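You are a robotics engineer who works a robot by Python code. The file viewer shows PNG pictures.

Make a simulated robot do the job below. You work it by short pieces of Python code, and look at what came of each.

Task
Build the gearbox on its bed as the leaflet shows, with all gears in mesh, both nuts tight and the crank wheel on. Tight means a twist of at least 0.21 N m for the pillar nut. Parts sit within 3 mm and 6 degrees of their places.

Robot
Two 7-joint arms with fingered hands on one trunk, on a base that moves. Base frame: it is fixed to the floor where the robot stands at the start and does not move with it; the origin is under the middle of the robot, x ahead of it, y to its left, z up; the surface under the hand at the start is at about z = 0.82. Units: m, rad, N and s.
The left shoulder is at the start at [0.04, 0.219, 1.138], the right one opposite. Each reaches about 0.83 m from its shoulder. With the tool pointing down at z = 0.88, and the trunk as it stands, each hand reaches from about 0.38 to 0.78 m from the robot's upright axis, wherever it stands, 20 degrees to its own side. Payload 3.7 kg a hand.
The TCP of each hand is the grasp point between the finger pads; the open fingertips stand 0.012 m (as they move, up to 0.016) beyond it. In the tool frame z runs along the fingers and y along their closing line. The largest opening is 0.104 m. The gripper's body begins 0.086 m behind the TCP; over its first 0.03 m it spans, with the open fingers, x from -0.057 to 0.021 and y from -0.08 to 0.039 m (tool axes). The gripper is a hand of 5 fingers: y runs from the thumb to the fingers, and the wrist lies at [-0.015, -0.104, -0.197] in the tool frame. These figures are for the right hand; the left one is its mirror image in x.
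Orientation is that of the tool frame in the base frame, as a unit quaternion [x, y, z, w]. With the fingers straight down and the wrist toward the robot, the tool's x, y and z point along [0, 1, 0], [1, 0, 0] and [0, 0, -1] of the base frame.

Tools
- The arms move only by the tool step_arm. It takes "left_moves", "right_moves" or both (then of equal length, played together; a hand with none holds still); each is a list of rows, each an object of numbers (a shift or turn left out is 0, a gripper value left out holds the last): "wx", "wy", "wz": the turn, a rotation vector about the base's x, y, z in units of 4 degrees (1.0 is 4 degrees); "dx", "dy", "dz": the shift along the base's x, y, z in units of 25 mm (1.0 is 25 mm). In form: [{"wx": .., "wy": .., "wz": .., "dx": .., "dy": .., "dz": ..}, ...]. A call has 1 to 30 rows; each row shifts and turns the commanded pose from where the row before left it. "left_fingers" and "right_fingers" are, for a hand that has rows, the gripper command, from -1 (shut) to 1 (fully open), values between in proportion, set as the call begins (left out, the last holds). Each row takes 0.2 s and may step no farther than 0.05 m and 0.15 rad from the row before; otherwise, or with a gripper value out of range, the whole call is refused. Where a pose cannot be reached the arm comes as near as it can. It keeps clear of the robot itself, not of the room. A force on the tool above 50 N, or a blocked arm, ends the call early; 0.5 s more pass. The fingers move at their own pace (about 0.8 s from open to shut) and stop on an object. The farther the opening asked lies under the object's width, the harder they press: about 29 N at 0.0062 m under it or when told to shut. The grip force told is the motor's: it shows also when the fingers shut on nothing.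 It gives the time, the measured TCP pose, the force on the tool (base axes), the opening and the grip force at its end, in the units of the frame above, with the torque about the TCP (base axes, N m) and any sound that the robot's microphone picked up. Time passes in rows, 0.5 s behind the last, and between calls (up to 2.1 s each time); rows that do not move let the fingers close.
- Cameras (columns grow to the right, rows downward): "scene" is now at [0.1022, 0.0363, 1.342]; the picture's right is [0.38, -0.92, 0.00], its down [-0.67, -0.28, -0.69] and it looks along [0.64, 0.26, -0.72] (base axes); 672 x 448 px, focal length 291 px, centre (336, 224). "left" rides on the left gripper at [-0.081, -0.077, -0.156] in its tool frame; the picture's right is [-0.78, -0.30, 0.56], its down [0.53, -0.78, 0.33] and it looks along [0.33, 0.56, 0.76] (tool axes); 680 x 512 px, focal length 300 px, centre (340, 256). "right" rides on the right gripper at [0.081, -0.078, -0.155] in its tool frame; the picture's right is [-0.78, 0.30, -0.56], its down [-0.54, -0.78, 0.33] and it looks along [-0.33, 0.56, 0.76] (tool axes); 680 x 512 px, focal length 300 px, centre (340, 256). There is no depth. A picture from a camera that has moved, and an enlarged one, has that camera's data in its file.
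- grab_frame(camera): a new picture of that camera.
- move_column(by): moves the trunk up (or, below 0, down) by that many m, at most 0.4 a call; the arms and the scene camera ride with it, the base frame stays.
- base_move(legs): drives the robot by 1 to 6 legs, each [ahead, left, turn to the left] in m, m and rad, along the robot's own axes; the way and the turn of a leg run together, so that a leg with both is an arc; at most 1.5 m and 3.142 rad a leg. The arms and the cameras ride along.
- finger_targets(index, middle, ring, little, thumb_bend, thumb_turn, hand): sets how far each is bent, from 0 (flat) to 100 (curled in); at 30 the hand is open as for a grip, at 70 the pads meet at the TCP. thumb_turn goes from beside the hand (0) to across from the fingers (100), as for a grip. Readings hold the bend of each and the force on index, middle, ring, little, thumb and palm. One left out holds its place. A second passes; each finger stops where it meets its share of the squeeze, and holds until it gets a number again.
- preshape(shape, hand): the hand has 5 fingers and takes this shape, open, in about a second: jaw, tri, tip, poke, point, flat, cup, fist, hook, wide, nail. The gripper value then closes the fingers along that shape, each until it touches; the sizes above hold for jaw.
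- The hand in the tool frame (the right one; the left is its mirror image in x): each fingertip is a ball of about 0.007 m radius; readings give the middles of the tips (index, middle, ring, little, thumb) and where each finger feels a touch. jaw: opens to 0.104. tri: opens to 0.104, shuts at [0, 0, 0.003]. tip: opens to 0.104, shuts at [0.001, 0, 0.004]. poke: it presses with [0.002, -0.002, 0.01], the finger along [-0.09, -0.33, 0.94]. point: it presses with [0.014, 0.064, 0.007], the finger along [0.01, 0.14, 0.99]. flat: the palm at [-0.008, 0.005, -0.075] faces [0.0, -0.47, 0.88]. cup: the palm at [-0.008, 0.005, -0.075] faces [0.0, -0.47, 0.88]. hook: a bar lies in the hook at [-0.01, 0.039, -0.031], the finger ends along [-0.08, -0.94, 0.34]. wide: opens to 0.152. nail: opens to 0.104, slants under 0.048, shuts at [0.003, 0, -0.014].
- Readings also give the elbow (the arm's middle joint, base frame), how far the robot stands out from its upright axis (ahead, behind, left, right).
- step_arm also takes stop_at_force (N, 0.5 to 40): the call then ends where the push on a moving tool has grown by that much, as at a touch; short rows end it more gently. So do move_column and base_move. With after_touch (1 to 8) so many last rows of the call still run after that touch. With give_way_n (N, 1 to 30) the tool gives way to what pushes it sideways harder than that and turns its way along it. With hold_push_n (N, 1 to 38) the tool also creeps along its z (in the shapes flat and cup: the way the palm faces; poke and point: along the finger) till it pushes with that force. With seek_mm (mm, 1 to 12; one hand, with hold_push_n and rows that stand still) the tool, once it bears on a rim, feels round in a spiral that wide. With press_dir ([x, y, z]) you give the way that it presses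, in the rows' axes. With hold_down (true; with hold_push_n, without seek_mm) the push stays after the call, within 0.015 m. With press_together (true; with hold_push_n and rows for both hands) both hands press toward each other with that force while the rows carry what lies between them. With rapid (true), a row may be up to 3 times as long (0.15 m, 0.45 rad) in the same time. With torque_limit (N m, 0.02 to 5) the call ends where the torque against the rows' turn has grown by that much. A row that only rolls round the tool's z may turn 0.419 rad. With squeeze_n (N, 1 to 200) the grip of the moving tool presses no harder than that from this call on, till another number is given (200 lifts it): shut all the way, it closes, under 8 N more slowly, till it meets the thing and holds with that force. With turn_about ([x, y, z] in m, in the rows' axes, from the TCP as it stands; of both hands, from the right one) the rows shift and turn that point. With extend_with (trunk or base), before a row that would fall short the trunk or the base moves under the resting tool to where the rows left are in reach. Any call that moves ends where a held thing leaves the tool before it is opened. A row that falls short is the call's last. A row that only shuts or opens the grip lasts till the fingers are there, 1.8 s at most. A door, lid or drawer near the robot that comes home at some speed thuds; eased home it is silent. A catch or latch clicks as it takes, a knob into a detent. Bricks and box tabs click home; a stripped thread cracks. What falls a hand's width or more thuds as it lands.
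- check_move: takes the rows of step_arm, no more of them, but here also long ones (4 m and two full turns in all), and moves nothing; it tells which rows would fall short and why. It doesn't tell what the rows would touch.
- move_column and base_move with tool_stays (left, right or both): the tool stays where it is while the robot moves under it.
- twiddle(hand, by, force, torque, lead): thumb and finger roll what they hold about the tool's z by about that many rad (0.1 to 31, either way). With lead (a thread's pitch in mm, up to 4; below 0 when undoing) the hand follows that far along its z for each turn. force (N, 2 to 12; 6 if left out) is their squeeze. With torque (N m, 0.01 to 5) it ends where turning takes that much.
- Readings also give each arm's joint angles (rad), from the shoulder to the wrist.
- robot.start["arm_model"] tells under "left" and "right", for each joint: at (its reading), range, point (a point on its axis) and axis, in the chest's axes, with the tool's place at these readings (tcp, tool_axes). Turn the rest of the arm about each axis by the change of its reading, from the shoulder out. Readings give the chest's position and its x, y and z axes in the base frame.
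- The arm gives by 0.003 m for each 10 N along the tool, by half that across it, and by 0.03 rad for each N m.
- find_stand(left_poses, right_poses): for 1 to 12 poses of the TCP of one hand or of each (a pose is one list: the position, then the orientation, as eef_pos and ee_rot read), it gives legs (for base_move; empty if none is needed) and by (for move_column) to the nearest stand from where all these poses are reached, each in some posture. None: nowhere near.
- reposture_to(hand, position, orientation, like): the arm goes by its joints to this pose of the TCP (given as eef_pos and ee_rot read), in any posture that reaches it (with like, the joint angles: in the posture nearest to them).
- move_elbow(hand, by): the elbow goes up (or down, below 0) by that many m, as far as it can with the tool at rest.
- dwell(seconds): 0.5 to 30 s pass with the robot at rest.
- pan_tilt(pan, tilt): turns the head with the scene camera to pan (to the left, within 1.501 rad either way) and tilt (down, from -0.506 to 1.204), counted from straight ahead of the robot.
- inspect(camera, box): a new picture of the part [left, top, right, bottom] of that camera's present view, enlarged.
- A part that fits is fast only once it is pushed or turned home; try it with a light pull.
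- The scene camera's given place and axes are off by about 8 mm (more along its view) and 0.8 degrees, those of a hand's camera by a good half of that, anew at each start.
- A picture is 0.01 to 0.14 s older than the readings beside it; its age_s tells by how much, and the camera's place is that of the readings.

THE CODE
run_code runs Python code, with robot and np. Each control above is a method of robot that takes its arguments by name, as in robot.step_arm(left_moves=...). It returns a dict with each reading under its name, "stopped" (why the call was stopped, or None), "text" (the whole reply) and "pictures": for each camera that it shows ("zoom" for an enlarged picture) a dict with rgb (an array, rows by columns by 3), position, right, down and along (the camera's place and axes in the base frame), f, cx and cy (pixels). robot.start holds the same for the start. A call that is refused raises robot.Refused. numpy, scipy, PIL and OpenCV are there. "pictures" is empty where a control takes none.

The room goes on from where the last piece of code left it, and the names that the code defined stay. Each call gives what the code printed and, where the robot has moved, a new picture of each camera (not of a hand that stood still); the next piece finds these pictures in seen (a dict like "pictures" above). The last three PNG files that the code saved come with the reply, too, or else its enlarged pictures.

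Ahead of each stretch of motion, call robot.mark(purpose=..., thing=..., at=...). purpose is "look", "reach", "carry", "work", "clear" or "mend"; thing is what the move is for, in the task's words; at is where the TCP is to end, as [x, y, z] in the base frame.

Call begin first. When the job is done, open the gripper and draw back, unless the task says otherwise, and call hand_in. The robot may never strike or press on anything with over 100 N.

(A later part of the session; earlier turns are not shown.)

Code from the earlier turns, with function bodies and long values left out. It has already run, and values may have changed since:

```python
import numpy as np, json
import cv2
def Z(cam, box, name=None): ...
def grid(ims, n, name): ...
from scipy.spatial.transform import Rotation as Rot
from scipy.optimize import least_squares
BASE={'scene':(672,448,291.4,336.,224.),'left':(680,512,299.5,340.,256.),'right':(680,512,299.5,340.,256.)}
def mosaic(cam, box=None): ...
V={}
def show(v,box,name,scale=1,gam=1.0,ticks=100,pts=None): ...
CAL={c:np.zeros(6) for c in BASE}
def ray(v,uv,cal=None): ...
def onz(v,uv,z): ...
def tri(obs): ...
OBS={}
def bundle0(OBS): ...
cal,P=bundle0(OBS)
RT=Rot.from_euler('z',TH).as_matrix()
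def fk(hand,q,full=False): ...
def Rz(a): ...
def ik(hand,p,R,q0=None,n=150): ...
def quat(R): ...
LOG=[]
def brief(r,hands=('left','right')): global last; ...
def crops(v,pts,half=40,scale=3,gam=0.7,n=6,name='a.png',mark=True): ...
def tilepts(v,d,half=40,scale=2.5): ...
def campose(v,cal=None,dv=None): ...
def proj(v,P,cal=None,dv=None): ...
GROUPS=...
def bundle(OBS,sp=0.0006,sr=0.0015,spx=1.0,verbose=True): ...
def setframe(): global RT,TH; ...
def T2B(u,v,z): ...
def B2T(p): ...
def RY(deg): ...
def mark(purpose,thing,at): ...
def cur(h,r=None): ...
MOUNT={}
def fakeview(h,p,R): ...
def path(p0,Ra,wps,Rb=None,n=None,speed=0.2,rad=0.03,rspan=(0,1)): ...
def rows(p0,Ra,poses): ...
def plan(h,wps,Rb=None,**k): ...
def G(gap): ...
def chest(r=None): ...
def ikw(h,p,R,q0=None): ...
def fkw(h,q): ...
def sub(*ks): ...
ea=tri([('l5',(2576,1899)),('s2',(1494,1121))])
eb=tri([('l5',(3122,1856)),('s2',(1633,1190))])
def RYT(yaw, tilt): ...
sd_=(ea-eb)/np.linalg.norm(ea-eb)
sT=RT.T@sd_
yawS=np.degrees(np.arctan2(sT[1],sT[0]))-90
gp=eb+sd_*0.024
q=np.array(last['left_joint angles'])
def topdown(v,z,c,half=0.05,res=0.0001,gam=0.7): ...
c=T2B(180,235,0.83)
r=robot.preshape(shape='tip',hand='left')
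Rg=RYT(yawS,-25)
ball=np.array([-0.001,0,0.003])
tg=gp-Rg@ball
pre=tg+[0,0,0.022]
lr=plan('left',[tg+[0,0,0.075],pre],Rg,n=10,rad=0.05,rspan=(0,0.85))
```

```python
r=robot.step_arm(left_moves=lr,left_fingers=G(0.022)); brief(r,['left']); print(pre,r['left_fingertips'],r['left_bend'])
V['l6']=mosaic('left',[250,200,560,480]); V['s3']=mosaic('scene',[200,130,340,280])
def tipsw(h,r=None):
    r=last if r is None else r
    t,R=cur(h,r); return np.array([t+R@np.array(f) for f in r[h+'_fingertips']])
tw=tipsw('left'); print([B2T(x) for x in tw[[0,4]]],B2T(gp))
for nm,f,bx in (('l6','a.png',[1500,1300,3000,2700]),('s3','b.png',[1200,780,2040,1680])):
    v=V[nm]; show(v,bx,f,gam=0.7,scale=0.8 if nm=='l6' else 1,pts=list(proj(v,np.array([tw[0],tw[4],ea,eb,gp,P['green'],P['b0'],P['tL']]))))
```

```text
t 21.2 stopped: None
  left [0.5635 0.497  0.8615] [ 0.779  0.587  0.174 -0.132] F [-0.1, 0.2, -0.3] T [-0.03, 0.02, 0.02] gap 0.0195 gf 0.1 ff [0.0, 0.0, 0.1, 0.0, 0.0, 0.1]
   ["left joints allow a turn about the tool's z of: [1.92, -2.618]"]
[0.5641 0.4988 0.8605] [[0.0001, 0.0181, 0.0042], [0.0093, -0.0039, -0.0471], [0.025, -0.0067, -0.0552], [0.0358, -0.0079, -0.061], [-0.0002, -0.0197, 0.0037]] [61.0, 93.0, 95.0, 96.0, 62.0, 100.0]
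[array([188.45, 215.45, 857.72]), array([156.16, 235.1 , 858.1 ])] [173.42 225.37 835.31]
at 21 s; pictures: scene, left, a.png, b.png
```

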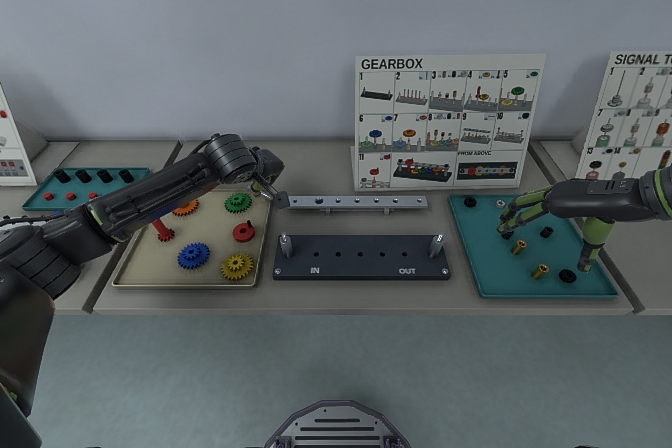

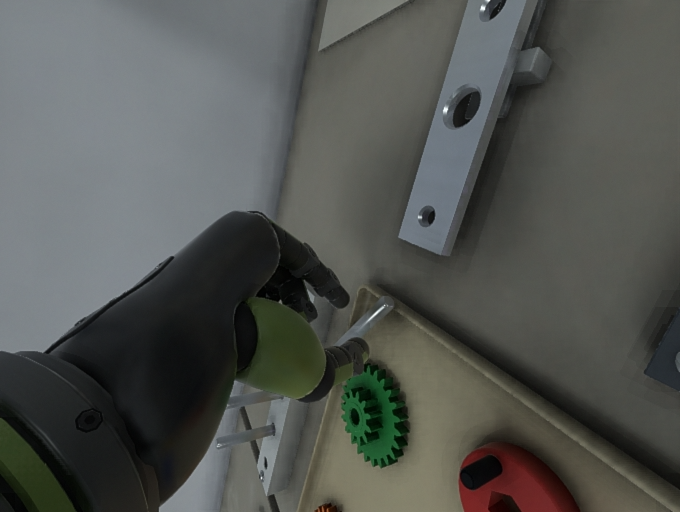

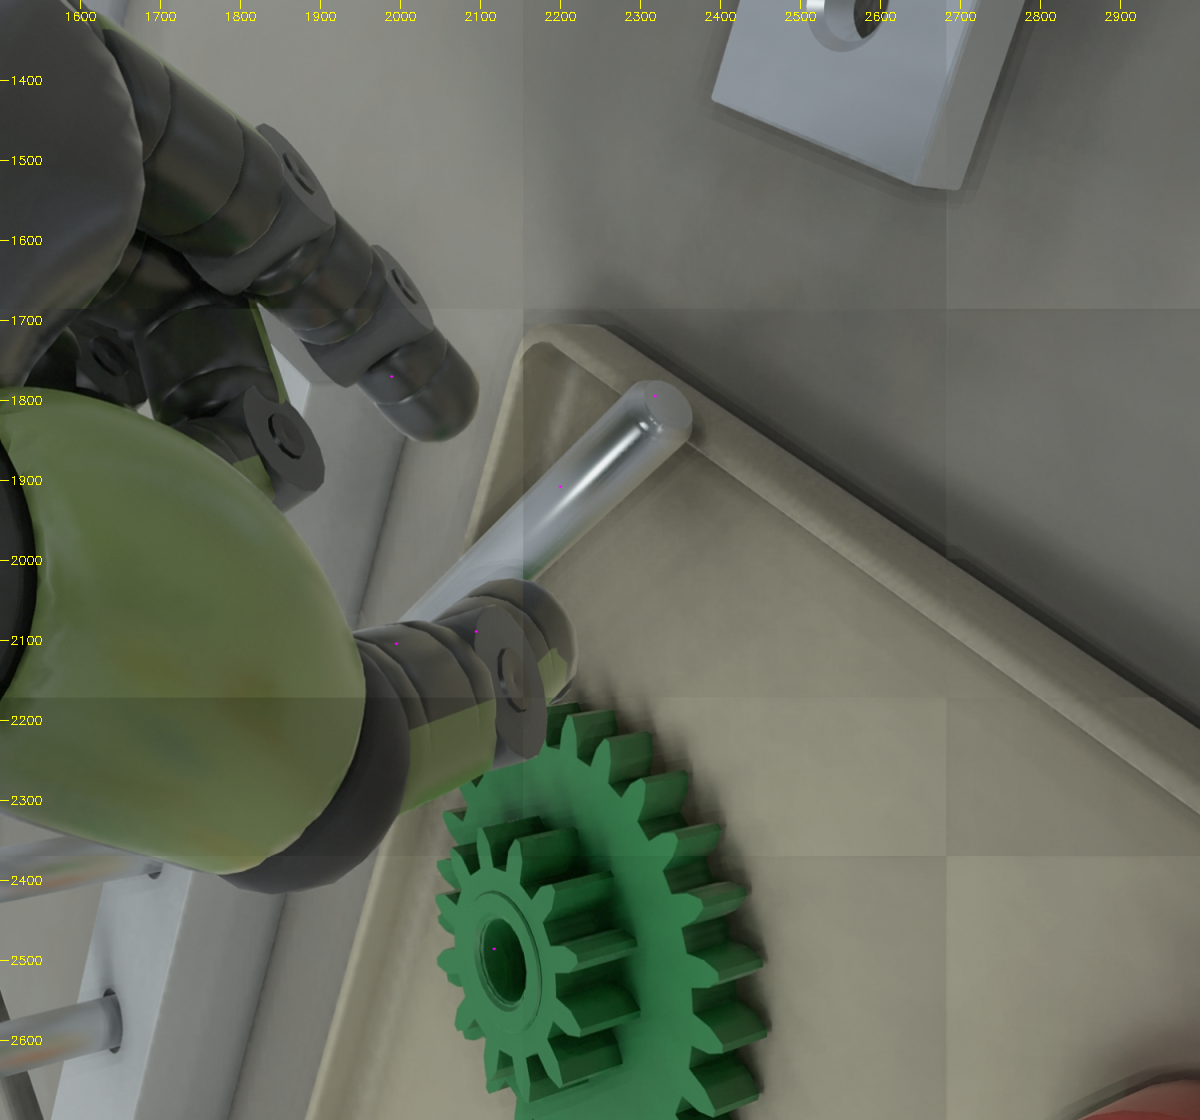

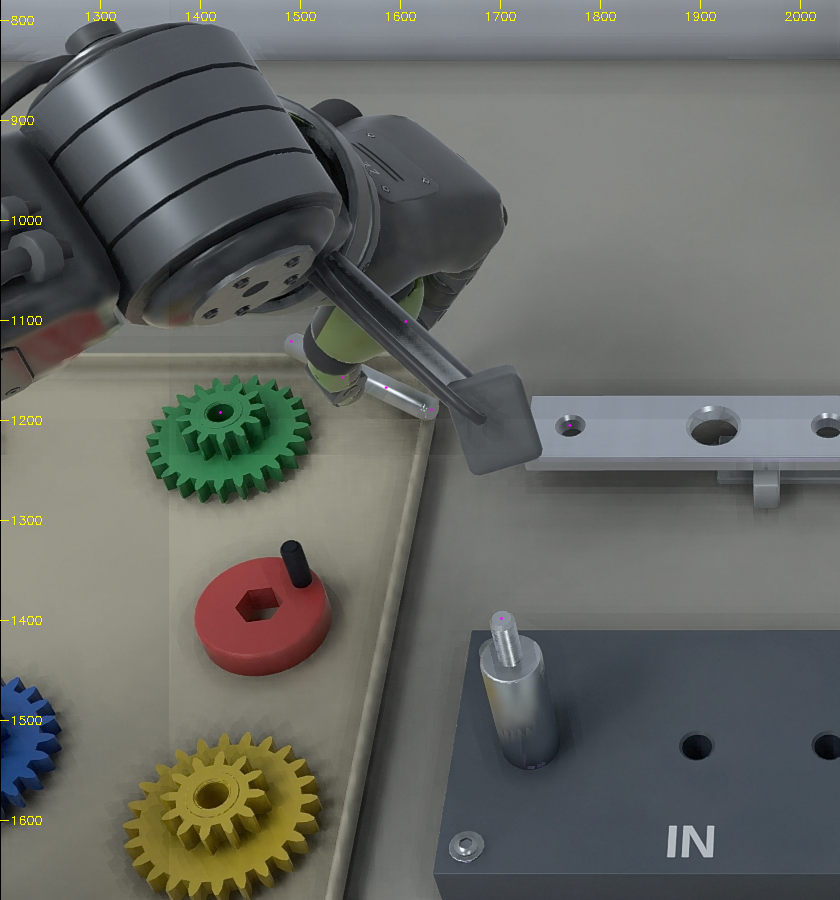

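```python
def camintool(v,h,r):
    t,R=cur(h,r); campose(v); return Rot.from_matrix((R.T@v['_R'])@MOUNT[h][0].T).as_rotvec()*1000,R.T@(v['position']-t)*1000
for nm,i in (('l2',2),('l3',3),('l4',4),('l5',5),('l6',7)):
    print(nm,LOG[i]['clock'],*camintool(V[nm],'left',LOG[i]))
print(V['l6']['position'],seen['left']['position'],V['l6']['right'],seen['left']['right'])
r2=robot.grab_frame(camera='left'); print(r2['text'], {k:v for k,v in r2['pictures']['left'].items() if k!='rgb'})
```

```text
l2 8.7 [-3.2309  0.7437 -2.4877] [ -80.4204  -76.4368 -154.6816]
l3 12.4 [-3.3205 -1.5117 -0.6206] [ -79.886   -78.5068 -155.926 ]
l4 14.1 [-3.1193 -1.0593 -0.105 ] [ -79.9822  -78.534  -155.8259]
l5 17.4 [-1.8637 -1.041  -2.4432] [ -81.0324  -76.6033 -155.5721]
l6 21.2 [-3.9101 -1.4745 -1.8421] [ -82.7767  -79.4712 -154.3252]
[0.4485 0.3836 0.9659] [0.4485 0.3836 0.9659] [-0.4126 -0.3658 -0.8343] [-0.4126 -0.3658 -0.8343]
taken {'position': array([0.4485, 0.3836, 0.9659]), 'right': array([-0.4126, -0.3658, -0.8343]), 'down': array([-0.5735,  0.8158, -0.074 ]), 'along': array([ 0.7077,  0.448 , -0.5464]), 'f': 299.5, 'cx': 340.0, 'cy': 256.0, 'age_s': 0.034}
at 21 s; pictures: none, as the robot has not moved
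```

```python
Mx=np.diag([-1,1,1.]); 
samples=[MOUNT['left'][0],Mx@MOUNT['right'][0]@Mx]
for nm,i in (('l2',2),('l3',3),('l5',5),('l6',7)): samples.append(cur('left',LOG[i])[1].T@V[nm]['_R'])
samples.append(Mx@(cur('right',LOG[5])[1].T@V['r2']['_R'])@Mx)
RM=Rot.from_matrix(np.array(samples)).mean().as_matrix(); print(RM)
MT={'left':(RM,np.array([-0.081,-0.0775,-0.1555])),'right':(Mx@RM@Mx,np.array([0.081,-0.0775,-0.1555]))}
def toolpose(v):
    campose(v); h=v['cam']; R=v['_R']@MT[h][0].T; t=np.array(v['position'])
    dv=v.get('dv')
    if dv is not None: R=Rot.from_rotvec(dv[:3]).as_matrix()@R; t=t+dv[3:]
    return t-R@MT[h][1],R
for nm,i,obs in (('l3',3,{0:(2080,1720),1:(1966,1790),4:(2152,2135)}),('l6',7,{0:(2040,1793),4:(2150,2100)})):
    v=V[nm]; t,R=toolpose(v); print(nm,B2T(t),B2T(cur('left',LOG[i])[0]))
    for k,uv in obs.items(): print(k,proj(v,t+R@np.array(LOG[i]['left_fingertips'][k]))-uv)
V['l6b']=mosaic('left',[330,0,680,512])
crops(V['l6b'],sub('b0','b1','green','chandle'),half=150,scale=1,n=4,name='a.png')
```

```text
[[-0.7762  0.5351  0.3335]
 [-0.296  -0.7762  0.5566]
 [ 0.5568  0.3333  0.7609]]
l3 [261.64 447.08 883.44] [262.23 446.01 883.4 ]
0 [-23.3619  -9.9841]
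1 [-20.814   -8.5022]
4 [-28.4218   1.2615]
l6 [169.98 223.36 859.69] [172.12 223.46 861.5 ]
0 [-27.3316 -14.8191]
4 [-28.1548  -0.8836]
at 21 s; pictures: a.png
```

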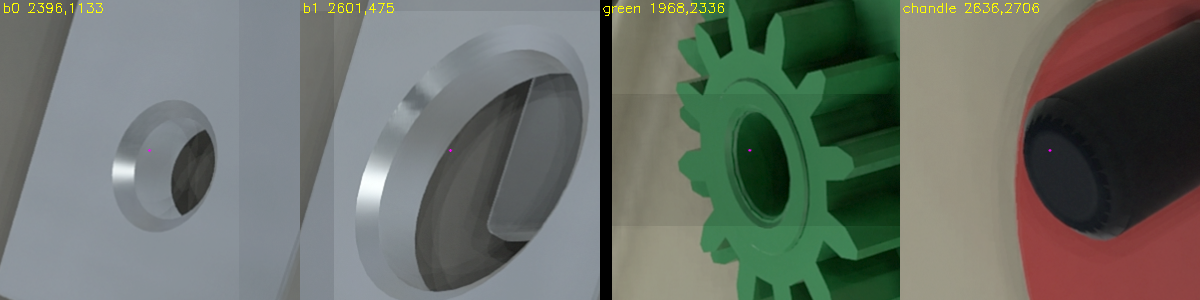

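```python
OBS['l6b']=tilepts(V['l6b'],dict(b0=(164,166),b1=(473,160),green=(757,166),chandle=(1062,178)),half=150,scale=1)
TIPOBS=[('left',np.array(LOG[3]['left_fingertips'][k]),uv) for k,uv in {0:(2080,1720),1:(1966,1790),4:(2152,2135)}.items()]+[('left',np.array(LOG[7]['left_fingertips'][k]),uv) for k,uv in {0:(2040,1793),4:(2150,2100)}.items()]
def toolview(h): # the hand camera in its tool frame, 6x
    R,t=MT[h]; return dict(position=t,right=R[:,0],down=R[:,1],along=R[:,2],f=299.5*6,cx=2040.,cy=1536.,cam=h)
TV={h:toolview(h) for h in MT}
def bundle(OBS,sp=0.0004,sr=0.001,spx=1.0,verbose=True):
    names=sorted({n for o in OBS.values() for n in o}); names=[n for n in names if sum(n in o for o in OBS.values())>1]
    P0=np.array([tri([(v,o[n]) for v,o in OBS.items() if n in o]) for n in names])
    cams=list(BASE); vs=list(OBS); nv=len(vs)
    sig={'scene':np.r_[[0.008]*3,0.004,0.004,0.008],'left':np.r_[[0.005]*3,0.003,0.003,0.004],'right':np.r_[[0.005]*3,0.003,0.003,0.004]}
    idx={n:i for i,n in enumerate(names)}
    ob={v:([idx[n] for n in o if n in idx],np.array([o[n] for n in o if n in idx])) for v,o in OBS.items()}
    def res(x):
        cal={c:x[6*i:6*i+6] for i,c in enumerate(cams)}; D=x[18:18+6*nv].reshape(-1,6); PP=x[18+6*nv:].reshape(-1,3)
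        r=[cal[c]/sig[c] for c in cams]+[(D/np.r_[[sr]*3,[sp]*3]).ravel()]
        for g in GROUPS:
            hz=np.array([PP[idx[n],2] for n in g if n in idx])
            if len(hz)>1: r.append((hz-hz.mean())/0.0001)
        for h,f,uv in TIPOBS: r.append((proj(TV[h],f,cal)-uv)/9)
        for j,v in enumerate(vs):
            r.append((proj(V[v],PP[ob[v][0]],cal,D[j])-ob[v][1]).ravel()/spx)
        return np.concatenate(r)
    s=least_squares(res,np.r_[np.concatenate([CAL[c] for c in cams]),np.zeros(6*nv),P0.ravel()],x_scale=0.001,loss='soft_l1',f_scale=2)
    x=s.x
    for i,c in enumerate(cams): CAL[c]=x[6*i:6*i+6]
    for j,v in enumerate(vs): V[v]['dv']=x[18+6*j:24+6*j]
    PP=dict(zip(names,x[18+6*nv:].reshape(-1,3)))
    if verbose:
        sd=np.sqrt(np.diag(np.linalg.inv(s.jac.T@s.jac)))
        for i,c in enumerate(cams): print(c,CAL[c]*1000,'sd',np.round(sd[6*i:6*i+6]*1000,1))
        for v in vs:
            e=proj(V[v],x[18+6*nv:].reshape(-1,3)[ob[v][0]])-ob[v][1]; k=np.argmax(np.linalg.norm(e,axis=1))
            print(v,np.round(V[v]['dv']*1000,1),'rms %.2f'%np.sqrt((e**2).mean()),'worst',names[ob[v][0][k]],np.round(e[k],1))
        print('tips',[np.round(proj(TV[h],f)-uv) for h,f,uv in TIPOBS])
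    return PP
P.update(bundle(OBS)); setframe()
ea=tri([('l5',(2576,1899)),('s3',(1494,1121))]); eb=tri([('l5',(3122,1856)),('s3',(1633,1190)),('l6b',(2334,1808))])
print(B2T(ea),B2T(eb),np.linalg.norm(ea-eb),proj(V['l6b'],eb))
t,R=toolpose(V['l6b']); tw=np.array([t+R@np.array(f) for f in last['left_fingertips']])
sd_=(ea-eb)/np.linalg.norm(ea-eb); gp=eb+sd_*0.024
print(B2T(tw[0]),B2T(tw[4]),B2T(gp),'need',(gp-(tw[0]+tw[4])/2)@RT*1000)
```

```text
scene [ -6.4175   0.521    5.7342  -2.4706   0.2624 -10.7197] sd [1.4 1.2 1.1 0.8 0.9 1. ]
left [-0.314   4.0911 -1.1008 -2.4645 -5.1972  0.61  ] sd [1.2 1.1 1.  0.5 0.4 0.9]
right [-2.7689  3.0883  2.8606  0.2302  0.6107 -3.1481] sd [1.1 1.1 1.  0.7 0.6 0.9]
s0 [-0.2  0.1 -0.4 -0.1  0.   0.1] rms 0.56 worst green [-1.3 -1. ]
l0 [ 0.1  0.6 -1.  -0.3 -0.5  0.2] rms 0.98 worst rs5 [-3.7 -3.6]
r0 [-0.4  0.9  0.8 -0.4  0.   0.1] rms 0.55 worst tR [ 0.5 -2. ]
s1 [ 0.2  0.   0.3  0.   0.  -0.1] rms 0.40 worst tR [1.5 0.7]
l1 [-0.  -0.7  0.3  0.3  0.1  0.2] rms 0.64 worst green [-0.5 -1.4]
r1 [ 0.7 -0.4  0.2  0.1  0.4  0.3] rms 0.68 worst b1 [2.6 1.9]
l2 [-1.   0.2 -0.4 -0.6 -0.4  0.4] rms 0.50 worst rscrew [ 0.3 -1.4]
r2 [ 0.2 -0.3 -1.3  0.4  0.  -0.4] rms 0.30 worst tR [-0.8 -0.2]
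l5 [ 0.2  0.8  0.2 -0.3 -0.  -0.3] rms 0.42 worst rs5 [ 0.1 -0.9]
l3 [ 0.2  0.2 -0.7  0.1  0.  -0.6] rms 0.27 worst rs1 [ 0.2 -0.5]
l6b [-0.4 -1.7  1.2  0.9  0.3  0. ] rms 0.59 worst b1 [-0.9  0.6]
tips [array([-3., -6.]), array([-0., -5.]), array([-5.,  4.]), array([ -6., -11.]), array([-5.,  2.])]
TH 16.019593173731455 h3 [0.4598 0.2354 0.8376]
[201.48 269.46 836.49] [161.08 205.   836.79] 0.0760688770472353 [2333.1922 1805.9508]
[187.17 214.84 856.14] [154.84 234.43 856.39] [173.83 225.34 836.69] need [  2.8273   0.7053 -19.5694]
at 21 s; pictures: none, as the robot has not moved
```

```python
def delta(h,d_T,n=3,dR=None):
    d=RT@np.array(d_T,float)/1000; t,R=cur(h)
    return rows(t,R,path(t,R,[t+d],R if dR is None else dR@R,n=n))
r=robot.step_arm(left_moves=delta('left',[2.2,1.1,-19.5],n=4),left_fingers=G(0.017),stop_at_force=4); brief(r,['left']); print(r['left_fingertips'])
V['l7']=mosaic('left',[290,250,470,420]); v=V['l7']; v['dv']=V['l6b']['dv']
t,R=toolpose(v); tw=np.array([t+R@np.array(f) for f in last['left_fingertips']])
print(B2T(tw[0]),B2T(tw[4]),B2T(gp),'need',(gp-(tw[0]+tw[4])/2)@RT*1000)
show(v,[1750,1550,2650,2450],'a.png',gam=0.7,pts=list(proj(v,np.array([tw[0],tw[4],ea,eb,gp,P['green']]))));
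```

```text
t 22.4 stopped: None
  left [0.5656 0.4998 0.8414] [ 0.78   0.587  0.174 -0.131] F [-0.4, 0.0, -1.1] T [-0.02, -0.03, -0.03] gap 0.0166 gf 0.1 ff [0.0, 0.0, 0.0, 0.0, 0.0, 0.0]
   ["left joints allow a turn about the tool's z of: [1.745, -2.443]"]
[[0.0002, 0.0158, 0.0044], [0.0093, -0.0039, -0.0471], [0.0256, -0.0073, -0.0565], [0.036, -0.0087, -0.0622], [0.0002, -0.0173, 0.0024]]
[189.84 218.79 836.41] [161.31 235.59 838.27] [173.83 225.34 836.69] need [-1.7428 -1.8509 -0.646 ]
at 22 s; pictures: scene, left, a.png
```

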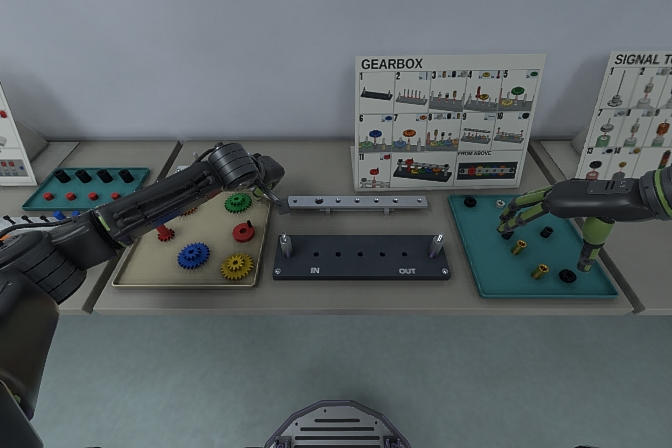

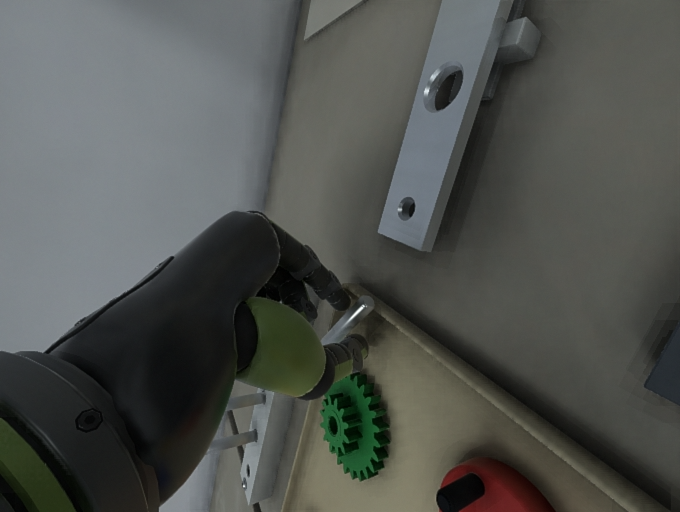

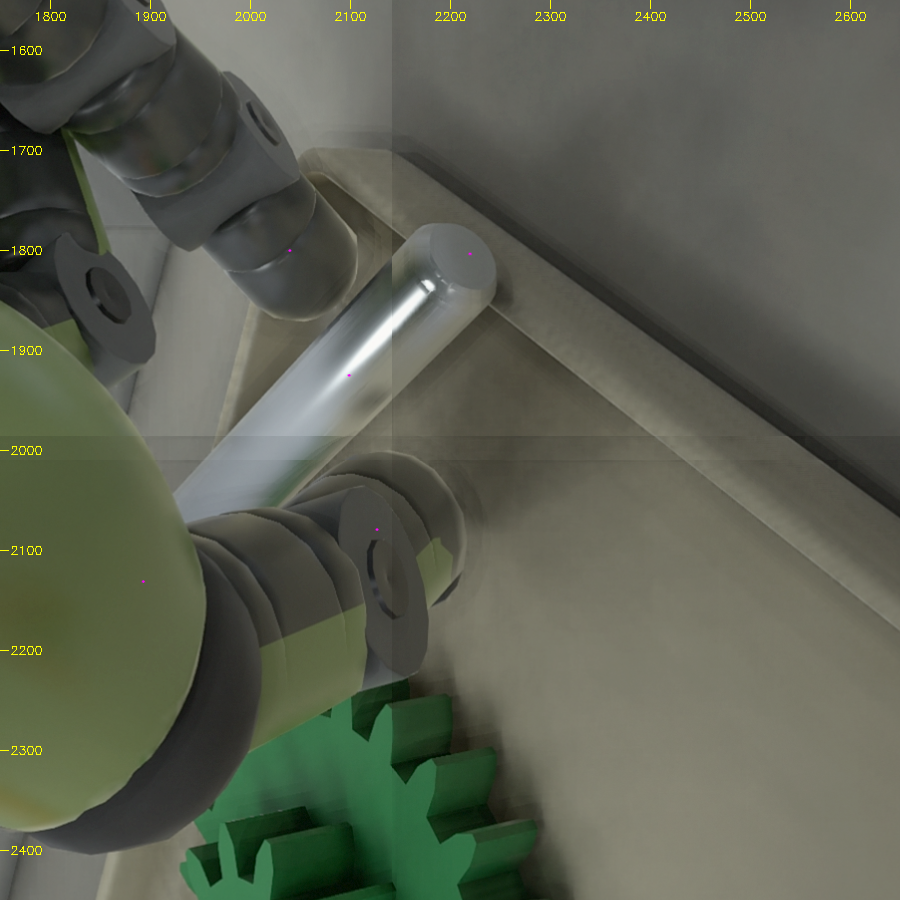

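```python
r=robot.step_arm(left_moves=[{}],left_fingers=-1,squeeze_n=14); brief(r,['left']); print(r['left_fingertips'],r['left_bend'])
V['l8']=mosaic('left',[290,250,470,420]); v=V['l8']
t,R=toolpose(v); tw=np.array([t+R@np.array(f) for f in last['left_fingertips']])
show(v,[1750,1550,2650,2450],'a.png',gam=0.7,pts=list(proj(v,np.array([tw[0],tw[4],ea,eb,gp,P['green']]))));
```

```text
t 23.7 stopped: None
  left [0.5657 0.5    0.8415] [ 0.78   0.587  0.174 -0.131] F [-0.3, -0.2, 0.1] T [0.0, 0.01, -0.01] gap 0.0018 gf 5.9 ff [14.0, 0.0, 0.0, 0.1, 13.6, 0.0]
   ['left_mean force: [-0.13, 0.05, 0.1]', 'left_touch: [[-0.0001, 0.0042, 0.0041], -, -, -, [0.0008, -0.0046, 0.0021]]', 'right_mean force: [0.0, 0.17, -0.01]', "left joints allow a turn about the tool's z of: [1.745, -2.443]"]
[[-0.0015, 0.0085, 0.0047], [0.0091, -0.0024, -0.0524], [0.0256, -0.0072, -0.0609], [0.0351, -0.0077, -0.0652], [0.0009, -0.0106, 0.0022]] [66.0, 96.0, 99.0, 99.0, 68.0, 100.0]
at 24 s; pictures: scene, left, a.png
```

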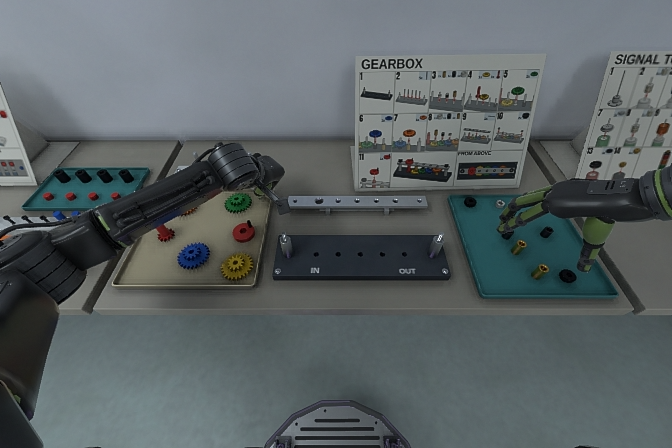

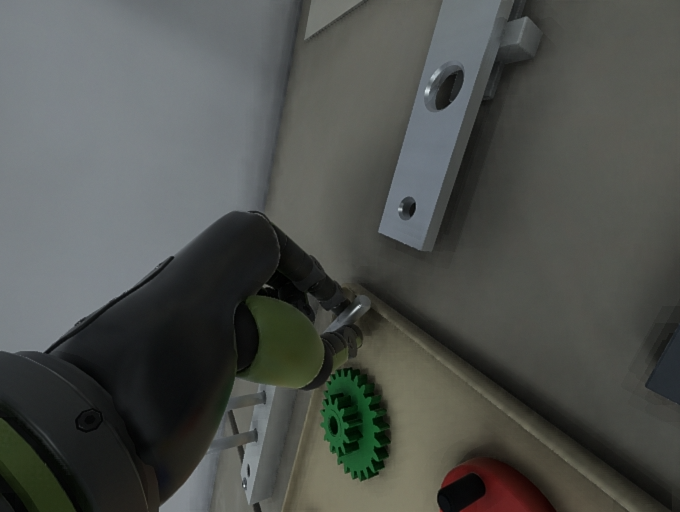

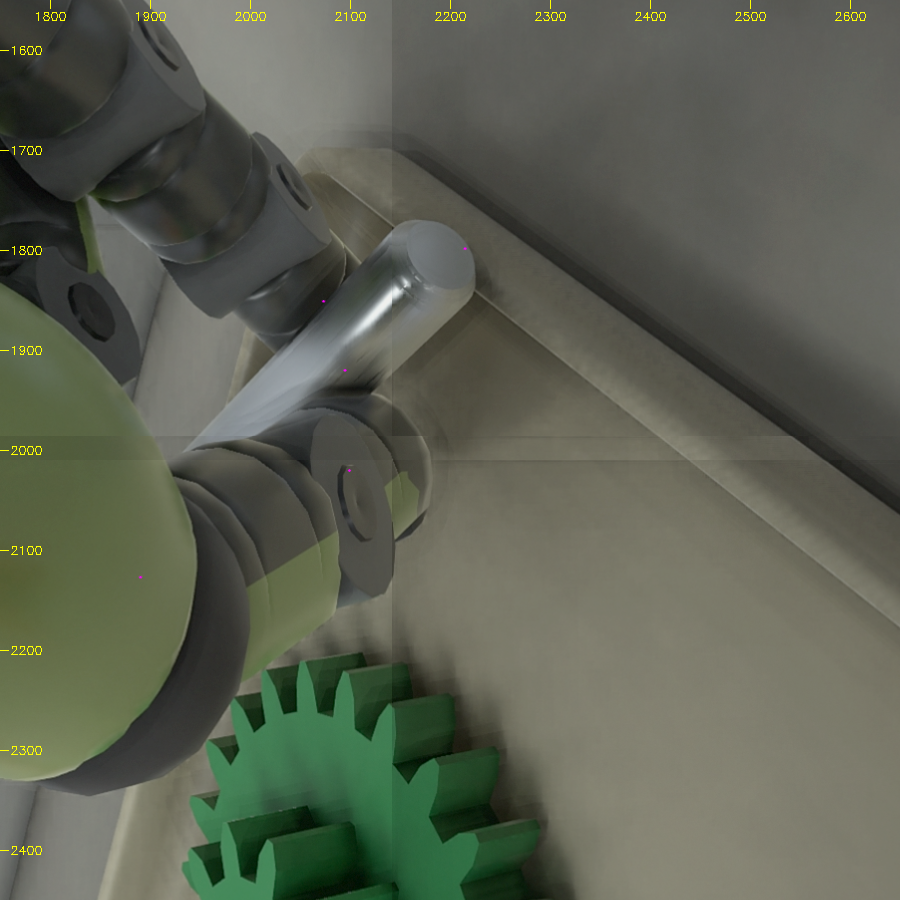

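```python
r=robot.step_arm(left_moves=delta('left',[0,0,16],n=4)+[{}]*2); brief(r,['left']); print(r['left_fingertips'],r['left_bend'])
V['l9']=mosaic('left',[290,250,470,420]); v=V['l9']; V['s4']=mosaic('scene',[220,150,332,225])
t,R=toolpose(v); tw=np.array([t+R@np.array(f) for f in last['left_fingertips']])
a=show(v,[1750,1550,2650,2450],None,gam=0.7,pts=list(proj(v,np.array([tw[0],tw[4],ea+[0,0,.016],eb+[0,0,.016],P['green']]))))
v=V['s4']; b=show(v,[1350,950,1800,1350],None,scale=2,gam=0.7,pts=list(proj(v,np.array([tw[0],tw[4],ea+[0,0,.016],eb+[0,0,.016],P['green']]))))
grid([a,b],2,'a.png')
```

```text
t 25.1 stopped: None
  left [0.566  0.4998 0.8575] [ 0.78   0.587  0.174 -0.131] F [0.6, 0.8, -1.0] T [-0.02, -0.01, -0.04] gap 0.001 gf 6.7 ff [7.6, 0.0, 0.0, 0.0, 6.8, 0.0]
   ['left_mean force: [0.06, -0.35, -0.13]', 'left_touch: [[-0.0014, 0.0035, 0.0041], -, -, -, [-0.0001, -0.0056, 0.0026]]', 'right_mean force: [0.07, -0.08, -0.13]', "left joints allow a turn about the tool's z of: [1.745, -2.618]"]
[[-0.0015, 0.0085, 0.0047], [0.0093, -0.0017, -0.0589], [0.0249, -0.0038, -0.0665], [0.0365, -0.0054, -0.0706], [-0.0001, -0.0104, 0.0033]] [67.0, 100.0, 100.0, 100.0, 68.0, 100.0]
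at 25 s; pictures: scene, left, a.png
```

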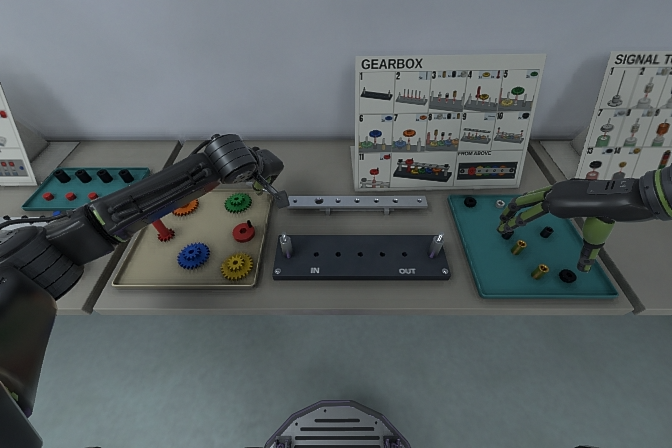

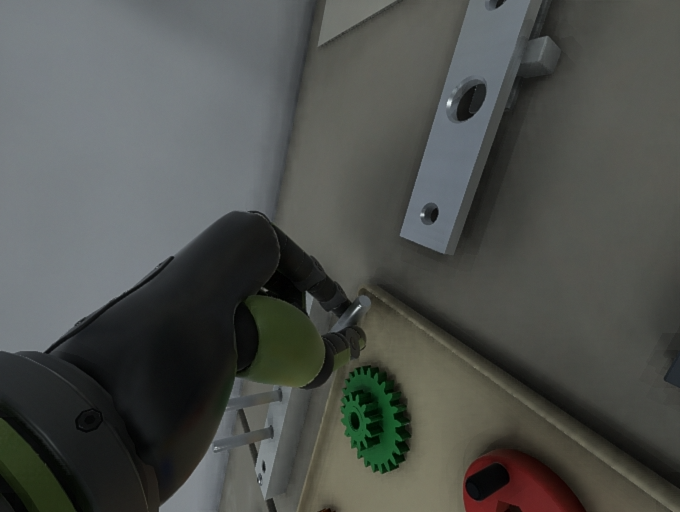

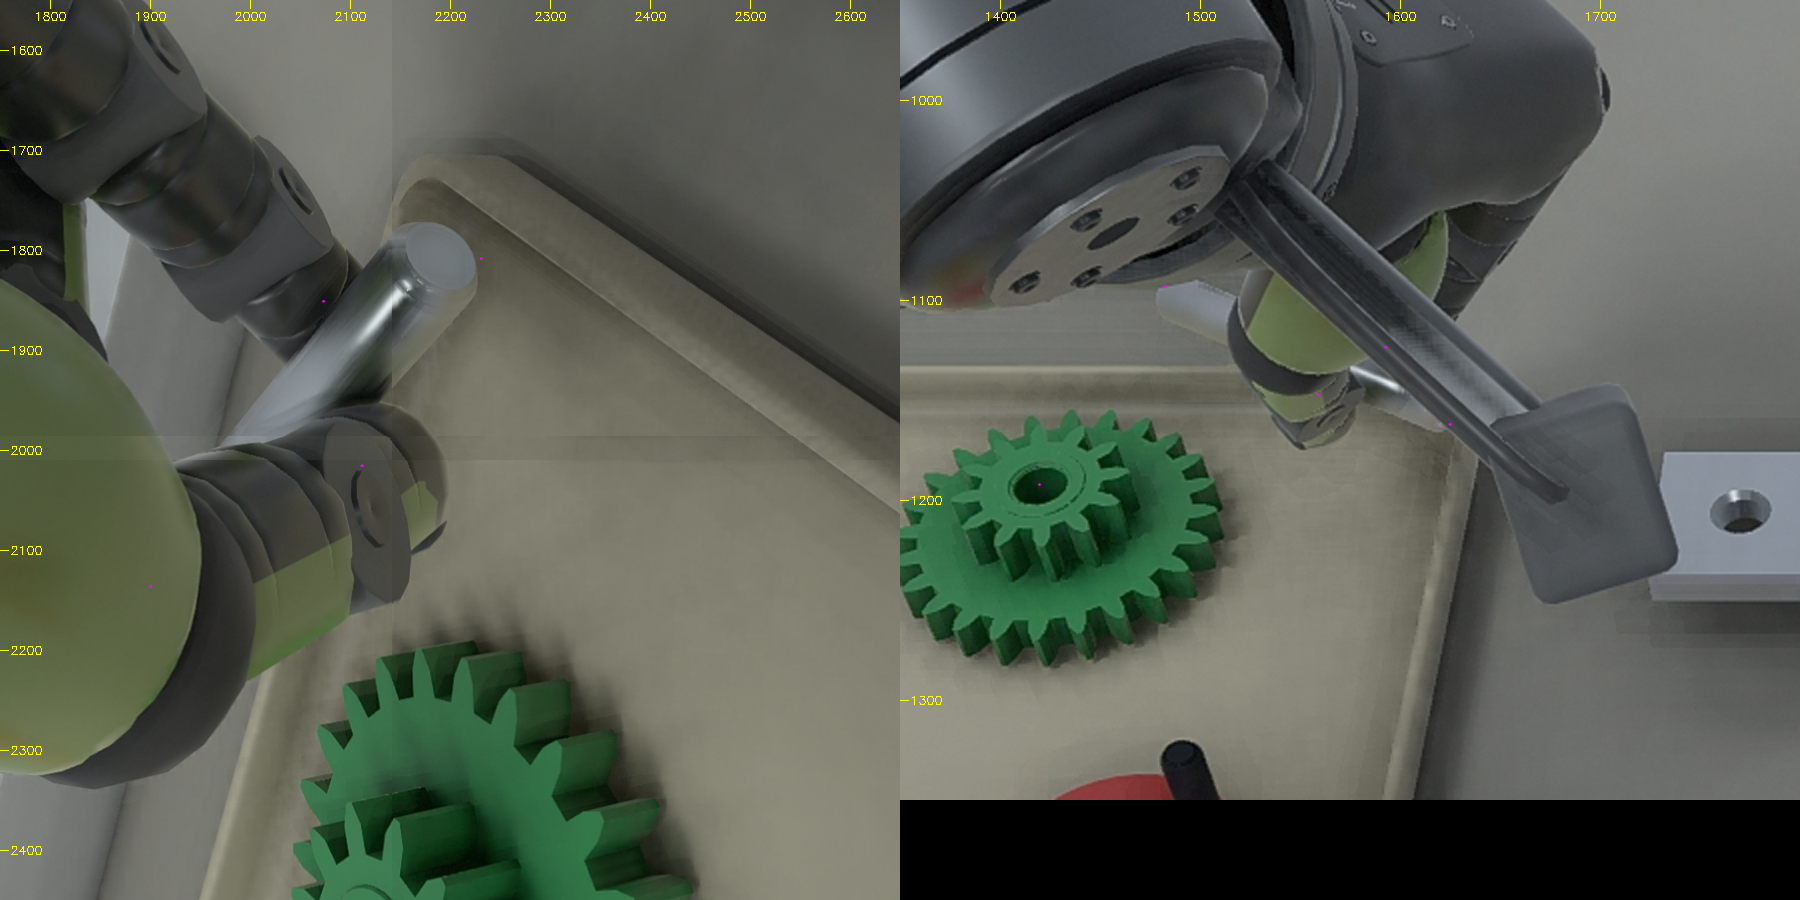

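```python
t,R=cur('left'); hov=P['h5']+[0,0,0.072]
mark('mend','dropped shaft to bed hole 5',P['h5']+[0,0,0.036])
Rp=RYT(-10,60)
lr=plan('left',[t+[-0.01,-0.02,0.085],hov+[0.005,0.01,0.04],hov],Rp,n=26,rad=0.06,rspan=(0.08,0.9))
c=robot.check_move(left_moves=lr); print(c['text'])
if 'every row is in reach' in c['text']:
    r=robot.step_arm(left_moves=lr); brief(r); print(hov,r['left_fingertips'],r['left_joint angles'],B2T(r['left_elbow']))
```

```text
every row is in reach
left fingertips at the last pose, as now bent (base frame): [[0.494, 0.144, 0.907], [0.477, 0.203, 0.93], [0.474, 0.217, 0.92], [0.471, 0.226, 0.911], [0.474, 0.144, 0.907]]
t 30.6 stopped: None
  left [0.4842 0.1478 0.9086] [ 0.58   0.643 -0.334  0.372] F [0.0, -1.1, 0.4] T [-0.01, 0.01, 0.0] gap 0.0006 gf 6.5 ff [7.4, 0.0, 0.1, 0.1, 6.9, 0.0]
  right [ 0.4675 -0.0461  0.9702] [ 0.205  0.979  0.    -0.002] F [-0.1, -0.4, 0.4] T [0.01, 0.0, 0.02] gap 0.1038 gf 0.0 ff [0.1, 0.0, 0.0, 0.0, 0.1, 0.1]
   ['left_touch: [[0.0008, 0.0043, 0.0038], -, -, -, [-0.0002, -0.0054, 0.0024]]', "left joints allow a turn about the tool's z of: [0.524, -2.269]"]
[0.4849 0.1479 0.9096] [[-0.0015, 0.0085, 0.0047], [0.0093, -0.0017, -0.0589], [0.0249, -0.0038, -0.0665], [0.0365, -0.0054, -0.0706], [-0.0001, -0.0104, 0.0033]] [0.576, 0.288, -0.908, 1.916, 0.618, -0.834, 1.299] [-214.86  341.57  889.3 ]
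at 31 s; pictures: scene, left
```

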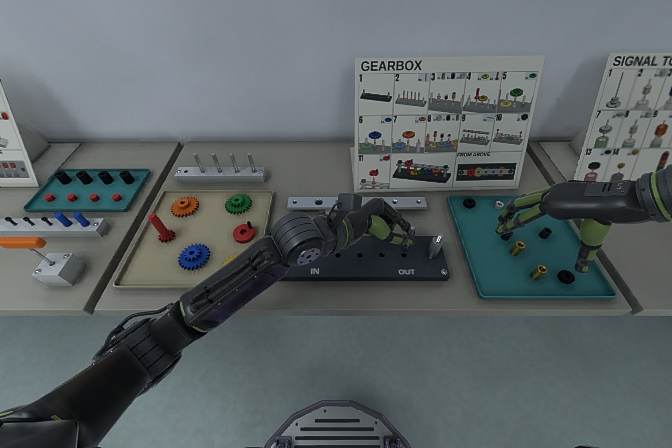

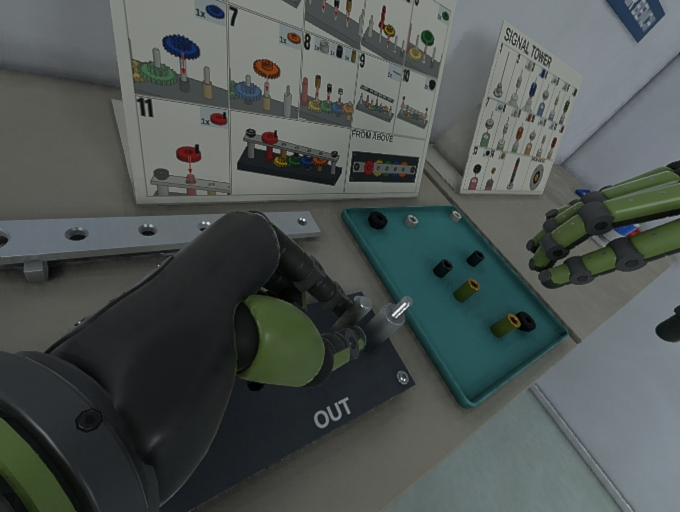

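```python
V['s5']=mosaic('scene',[270,195,470,290]); V['r3']=mosaic('right',[200,0,400,260]); V['l10']=mosaic('left',[270,190,560,460])
a=show(V['s5'],[2250,1280,2750,1700],None,scale=2,gam=0.7,ticks=50); b=show(V['r3'],[1550,780,2150,1320],None,scale=1.6,gam=0.7,ticks=50)
grid([a,b],2,'a.png')
show(V['l10'],[1750,1600,2650,2600],'b.png',gam=0.7);
```

```text
at 31 s; pictures: a.png, b.png
```

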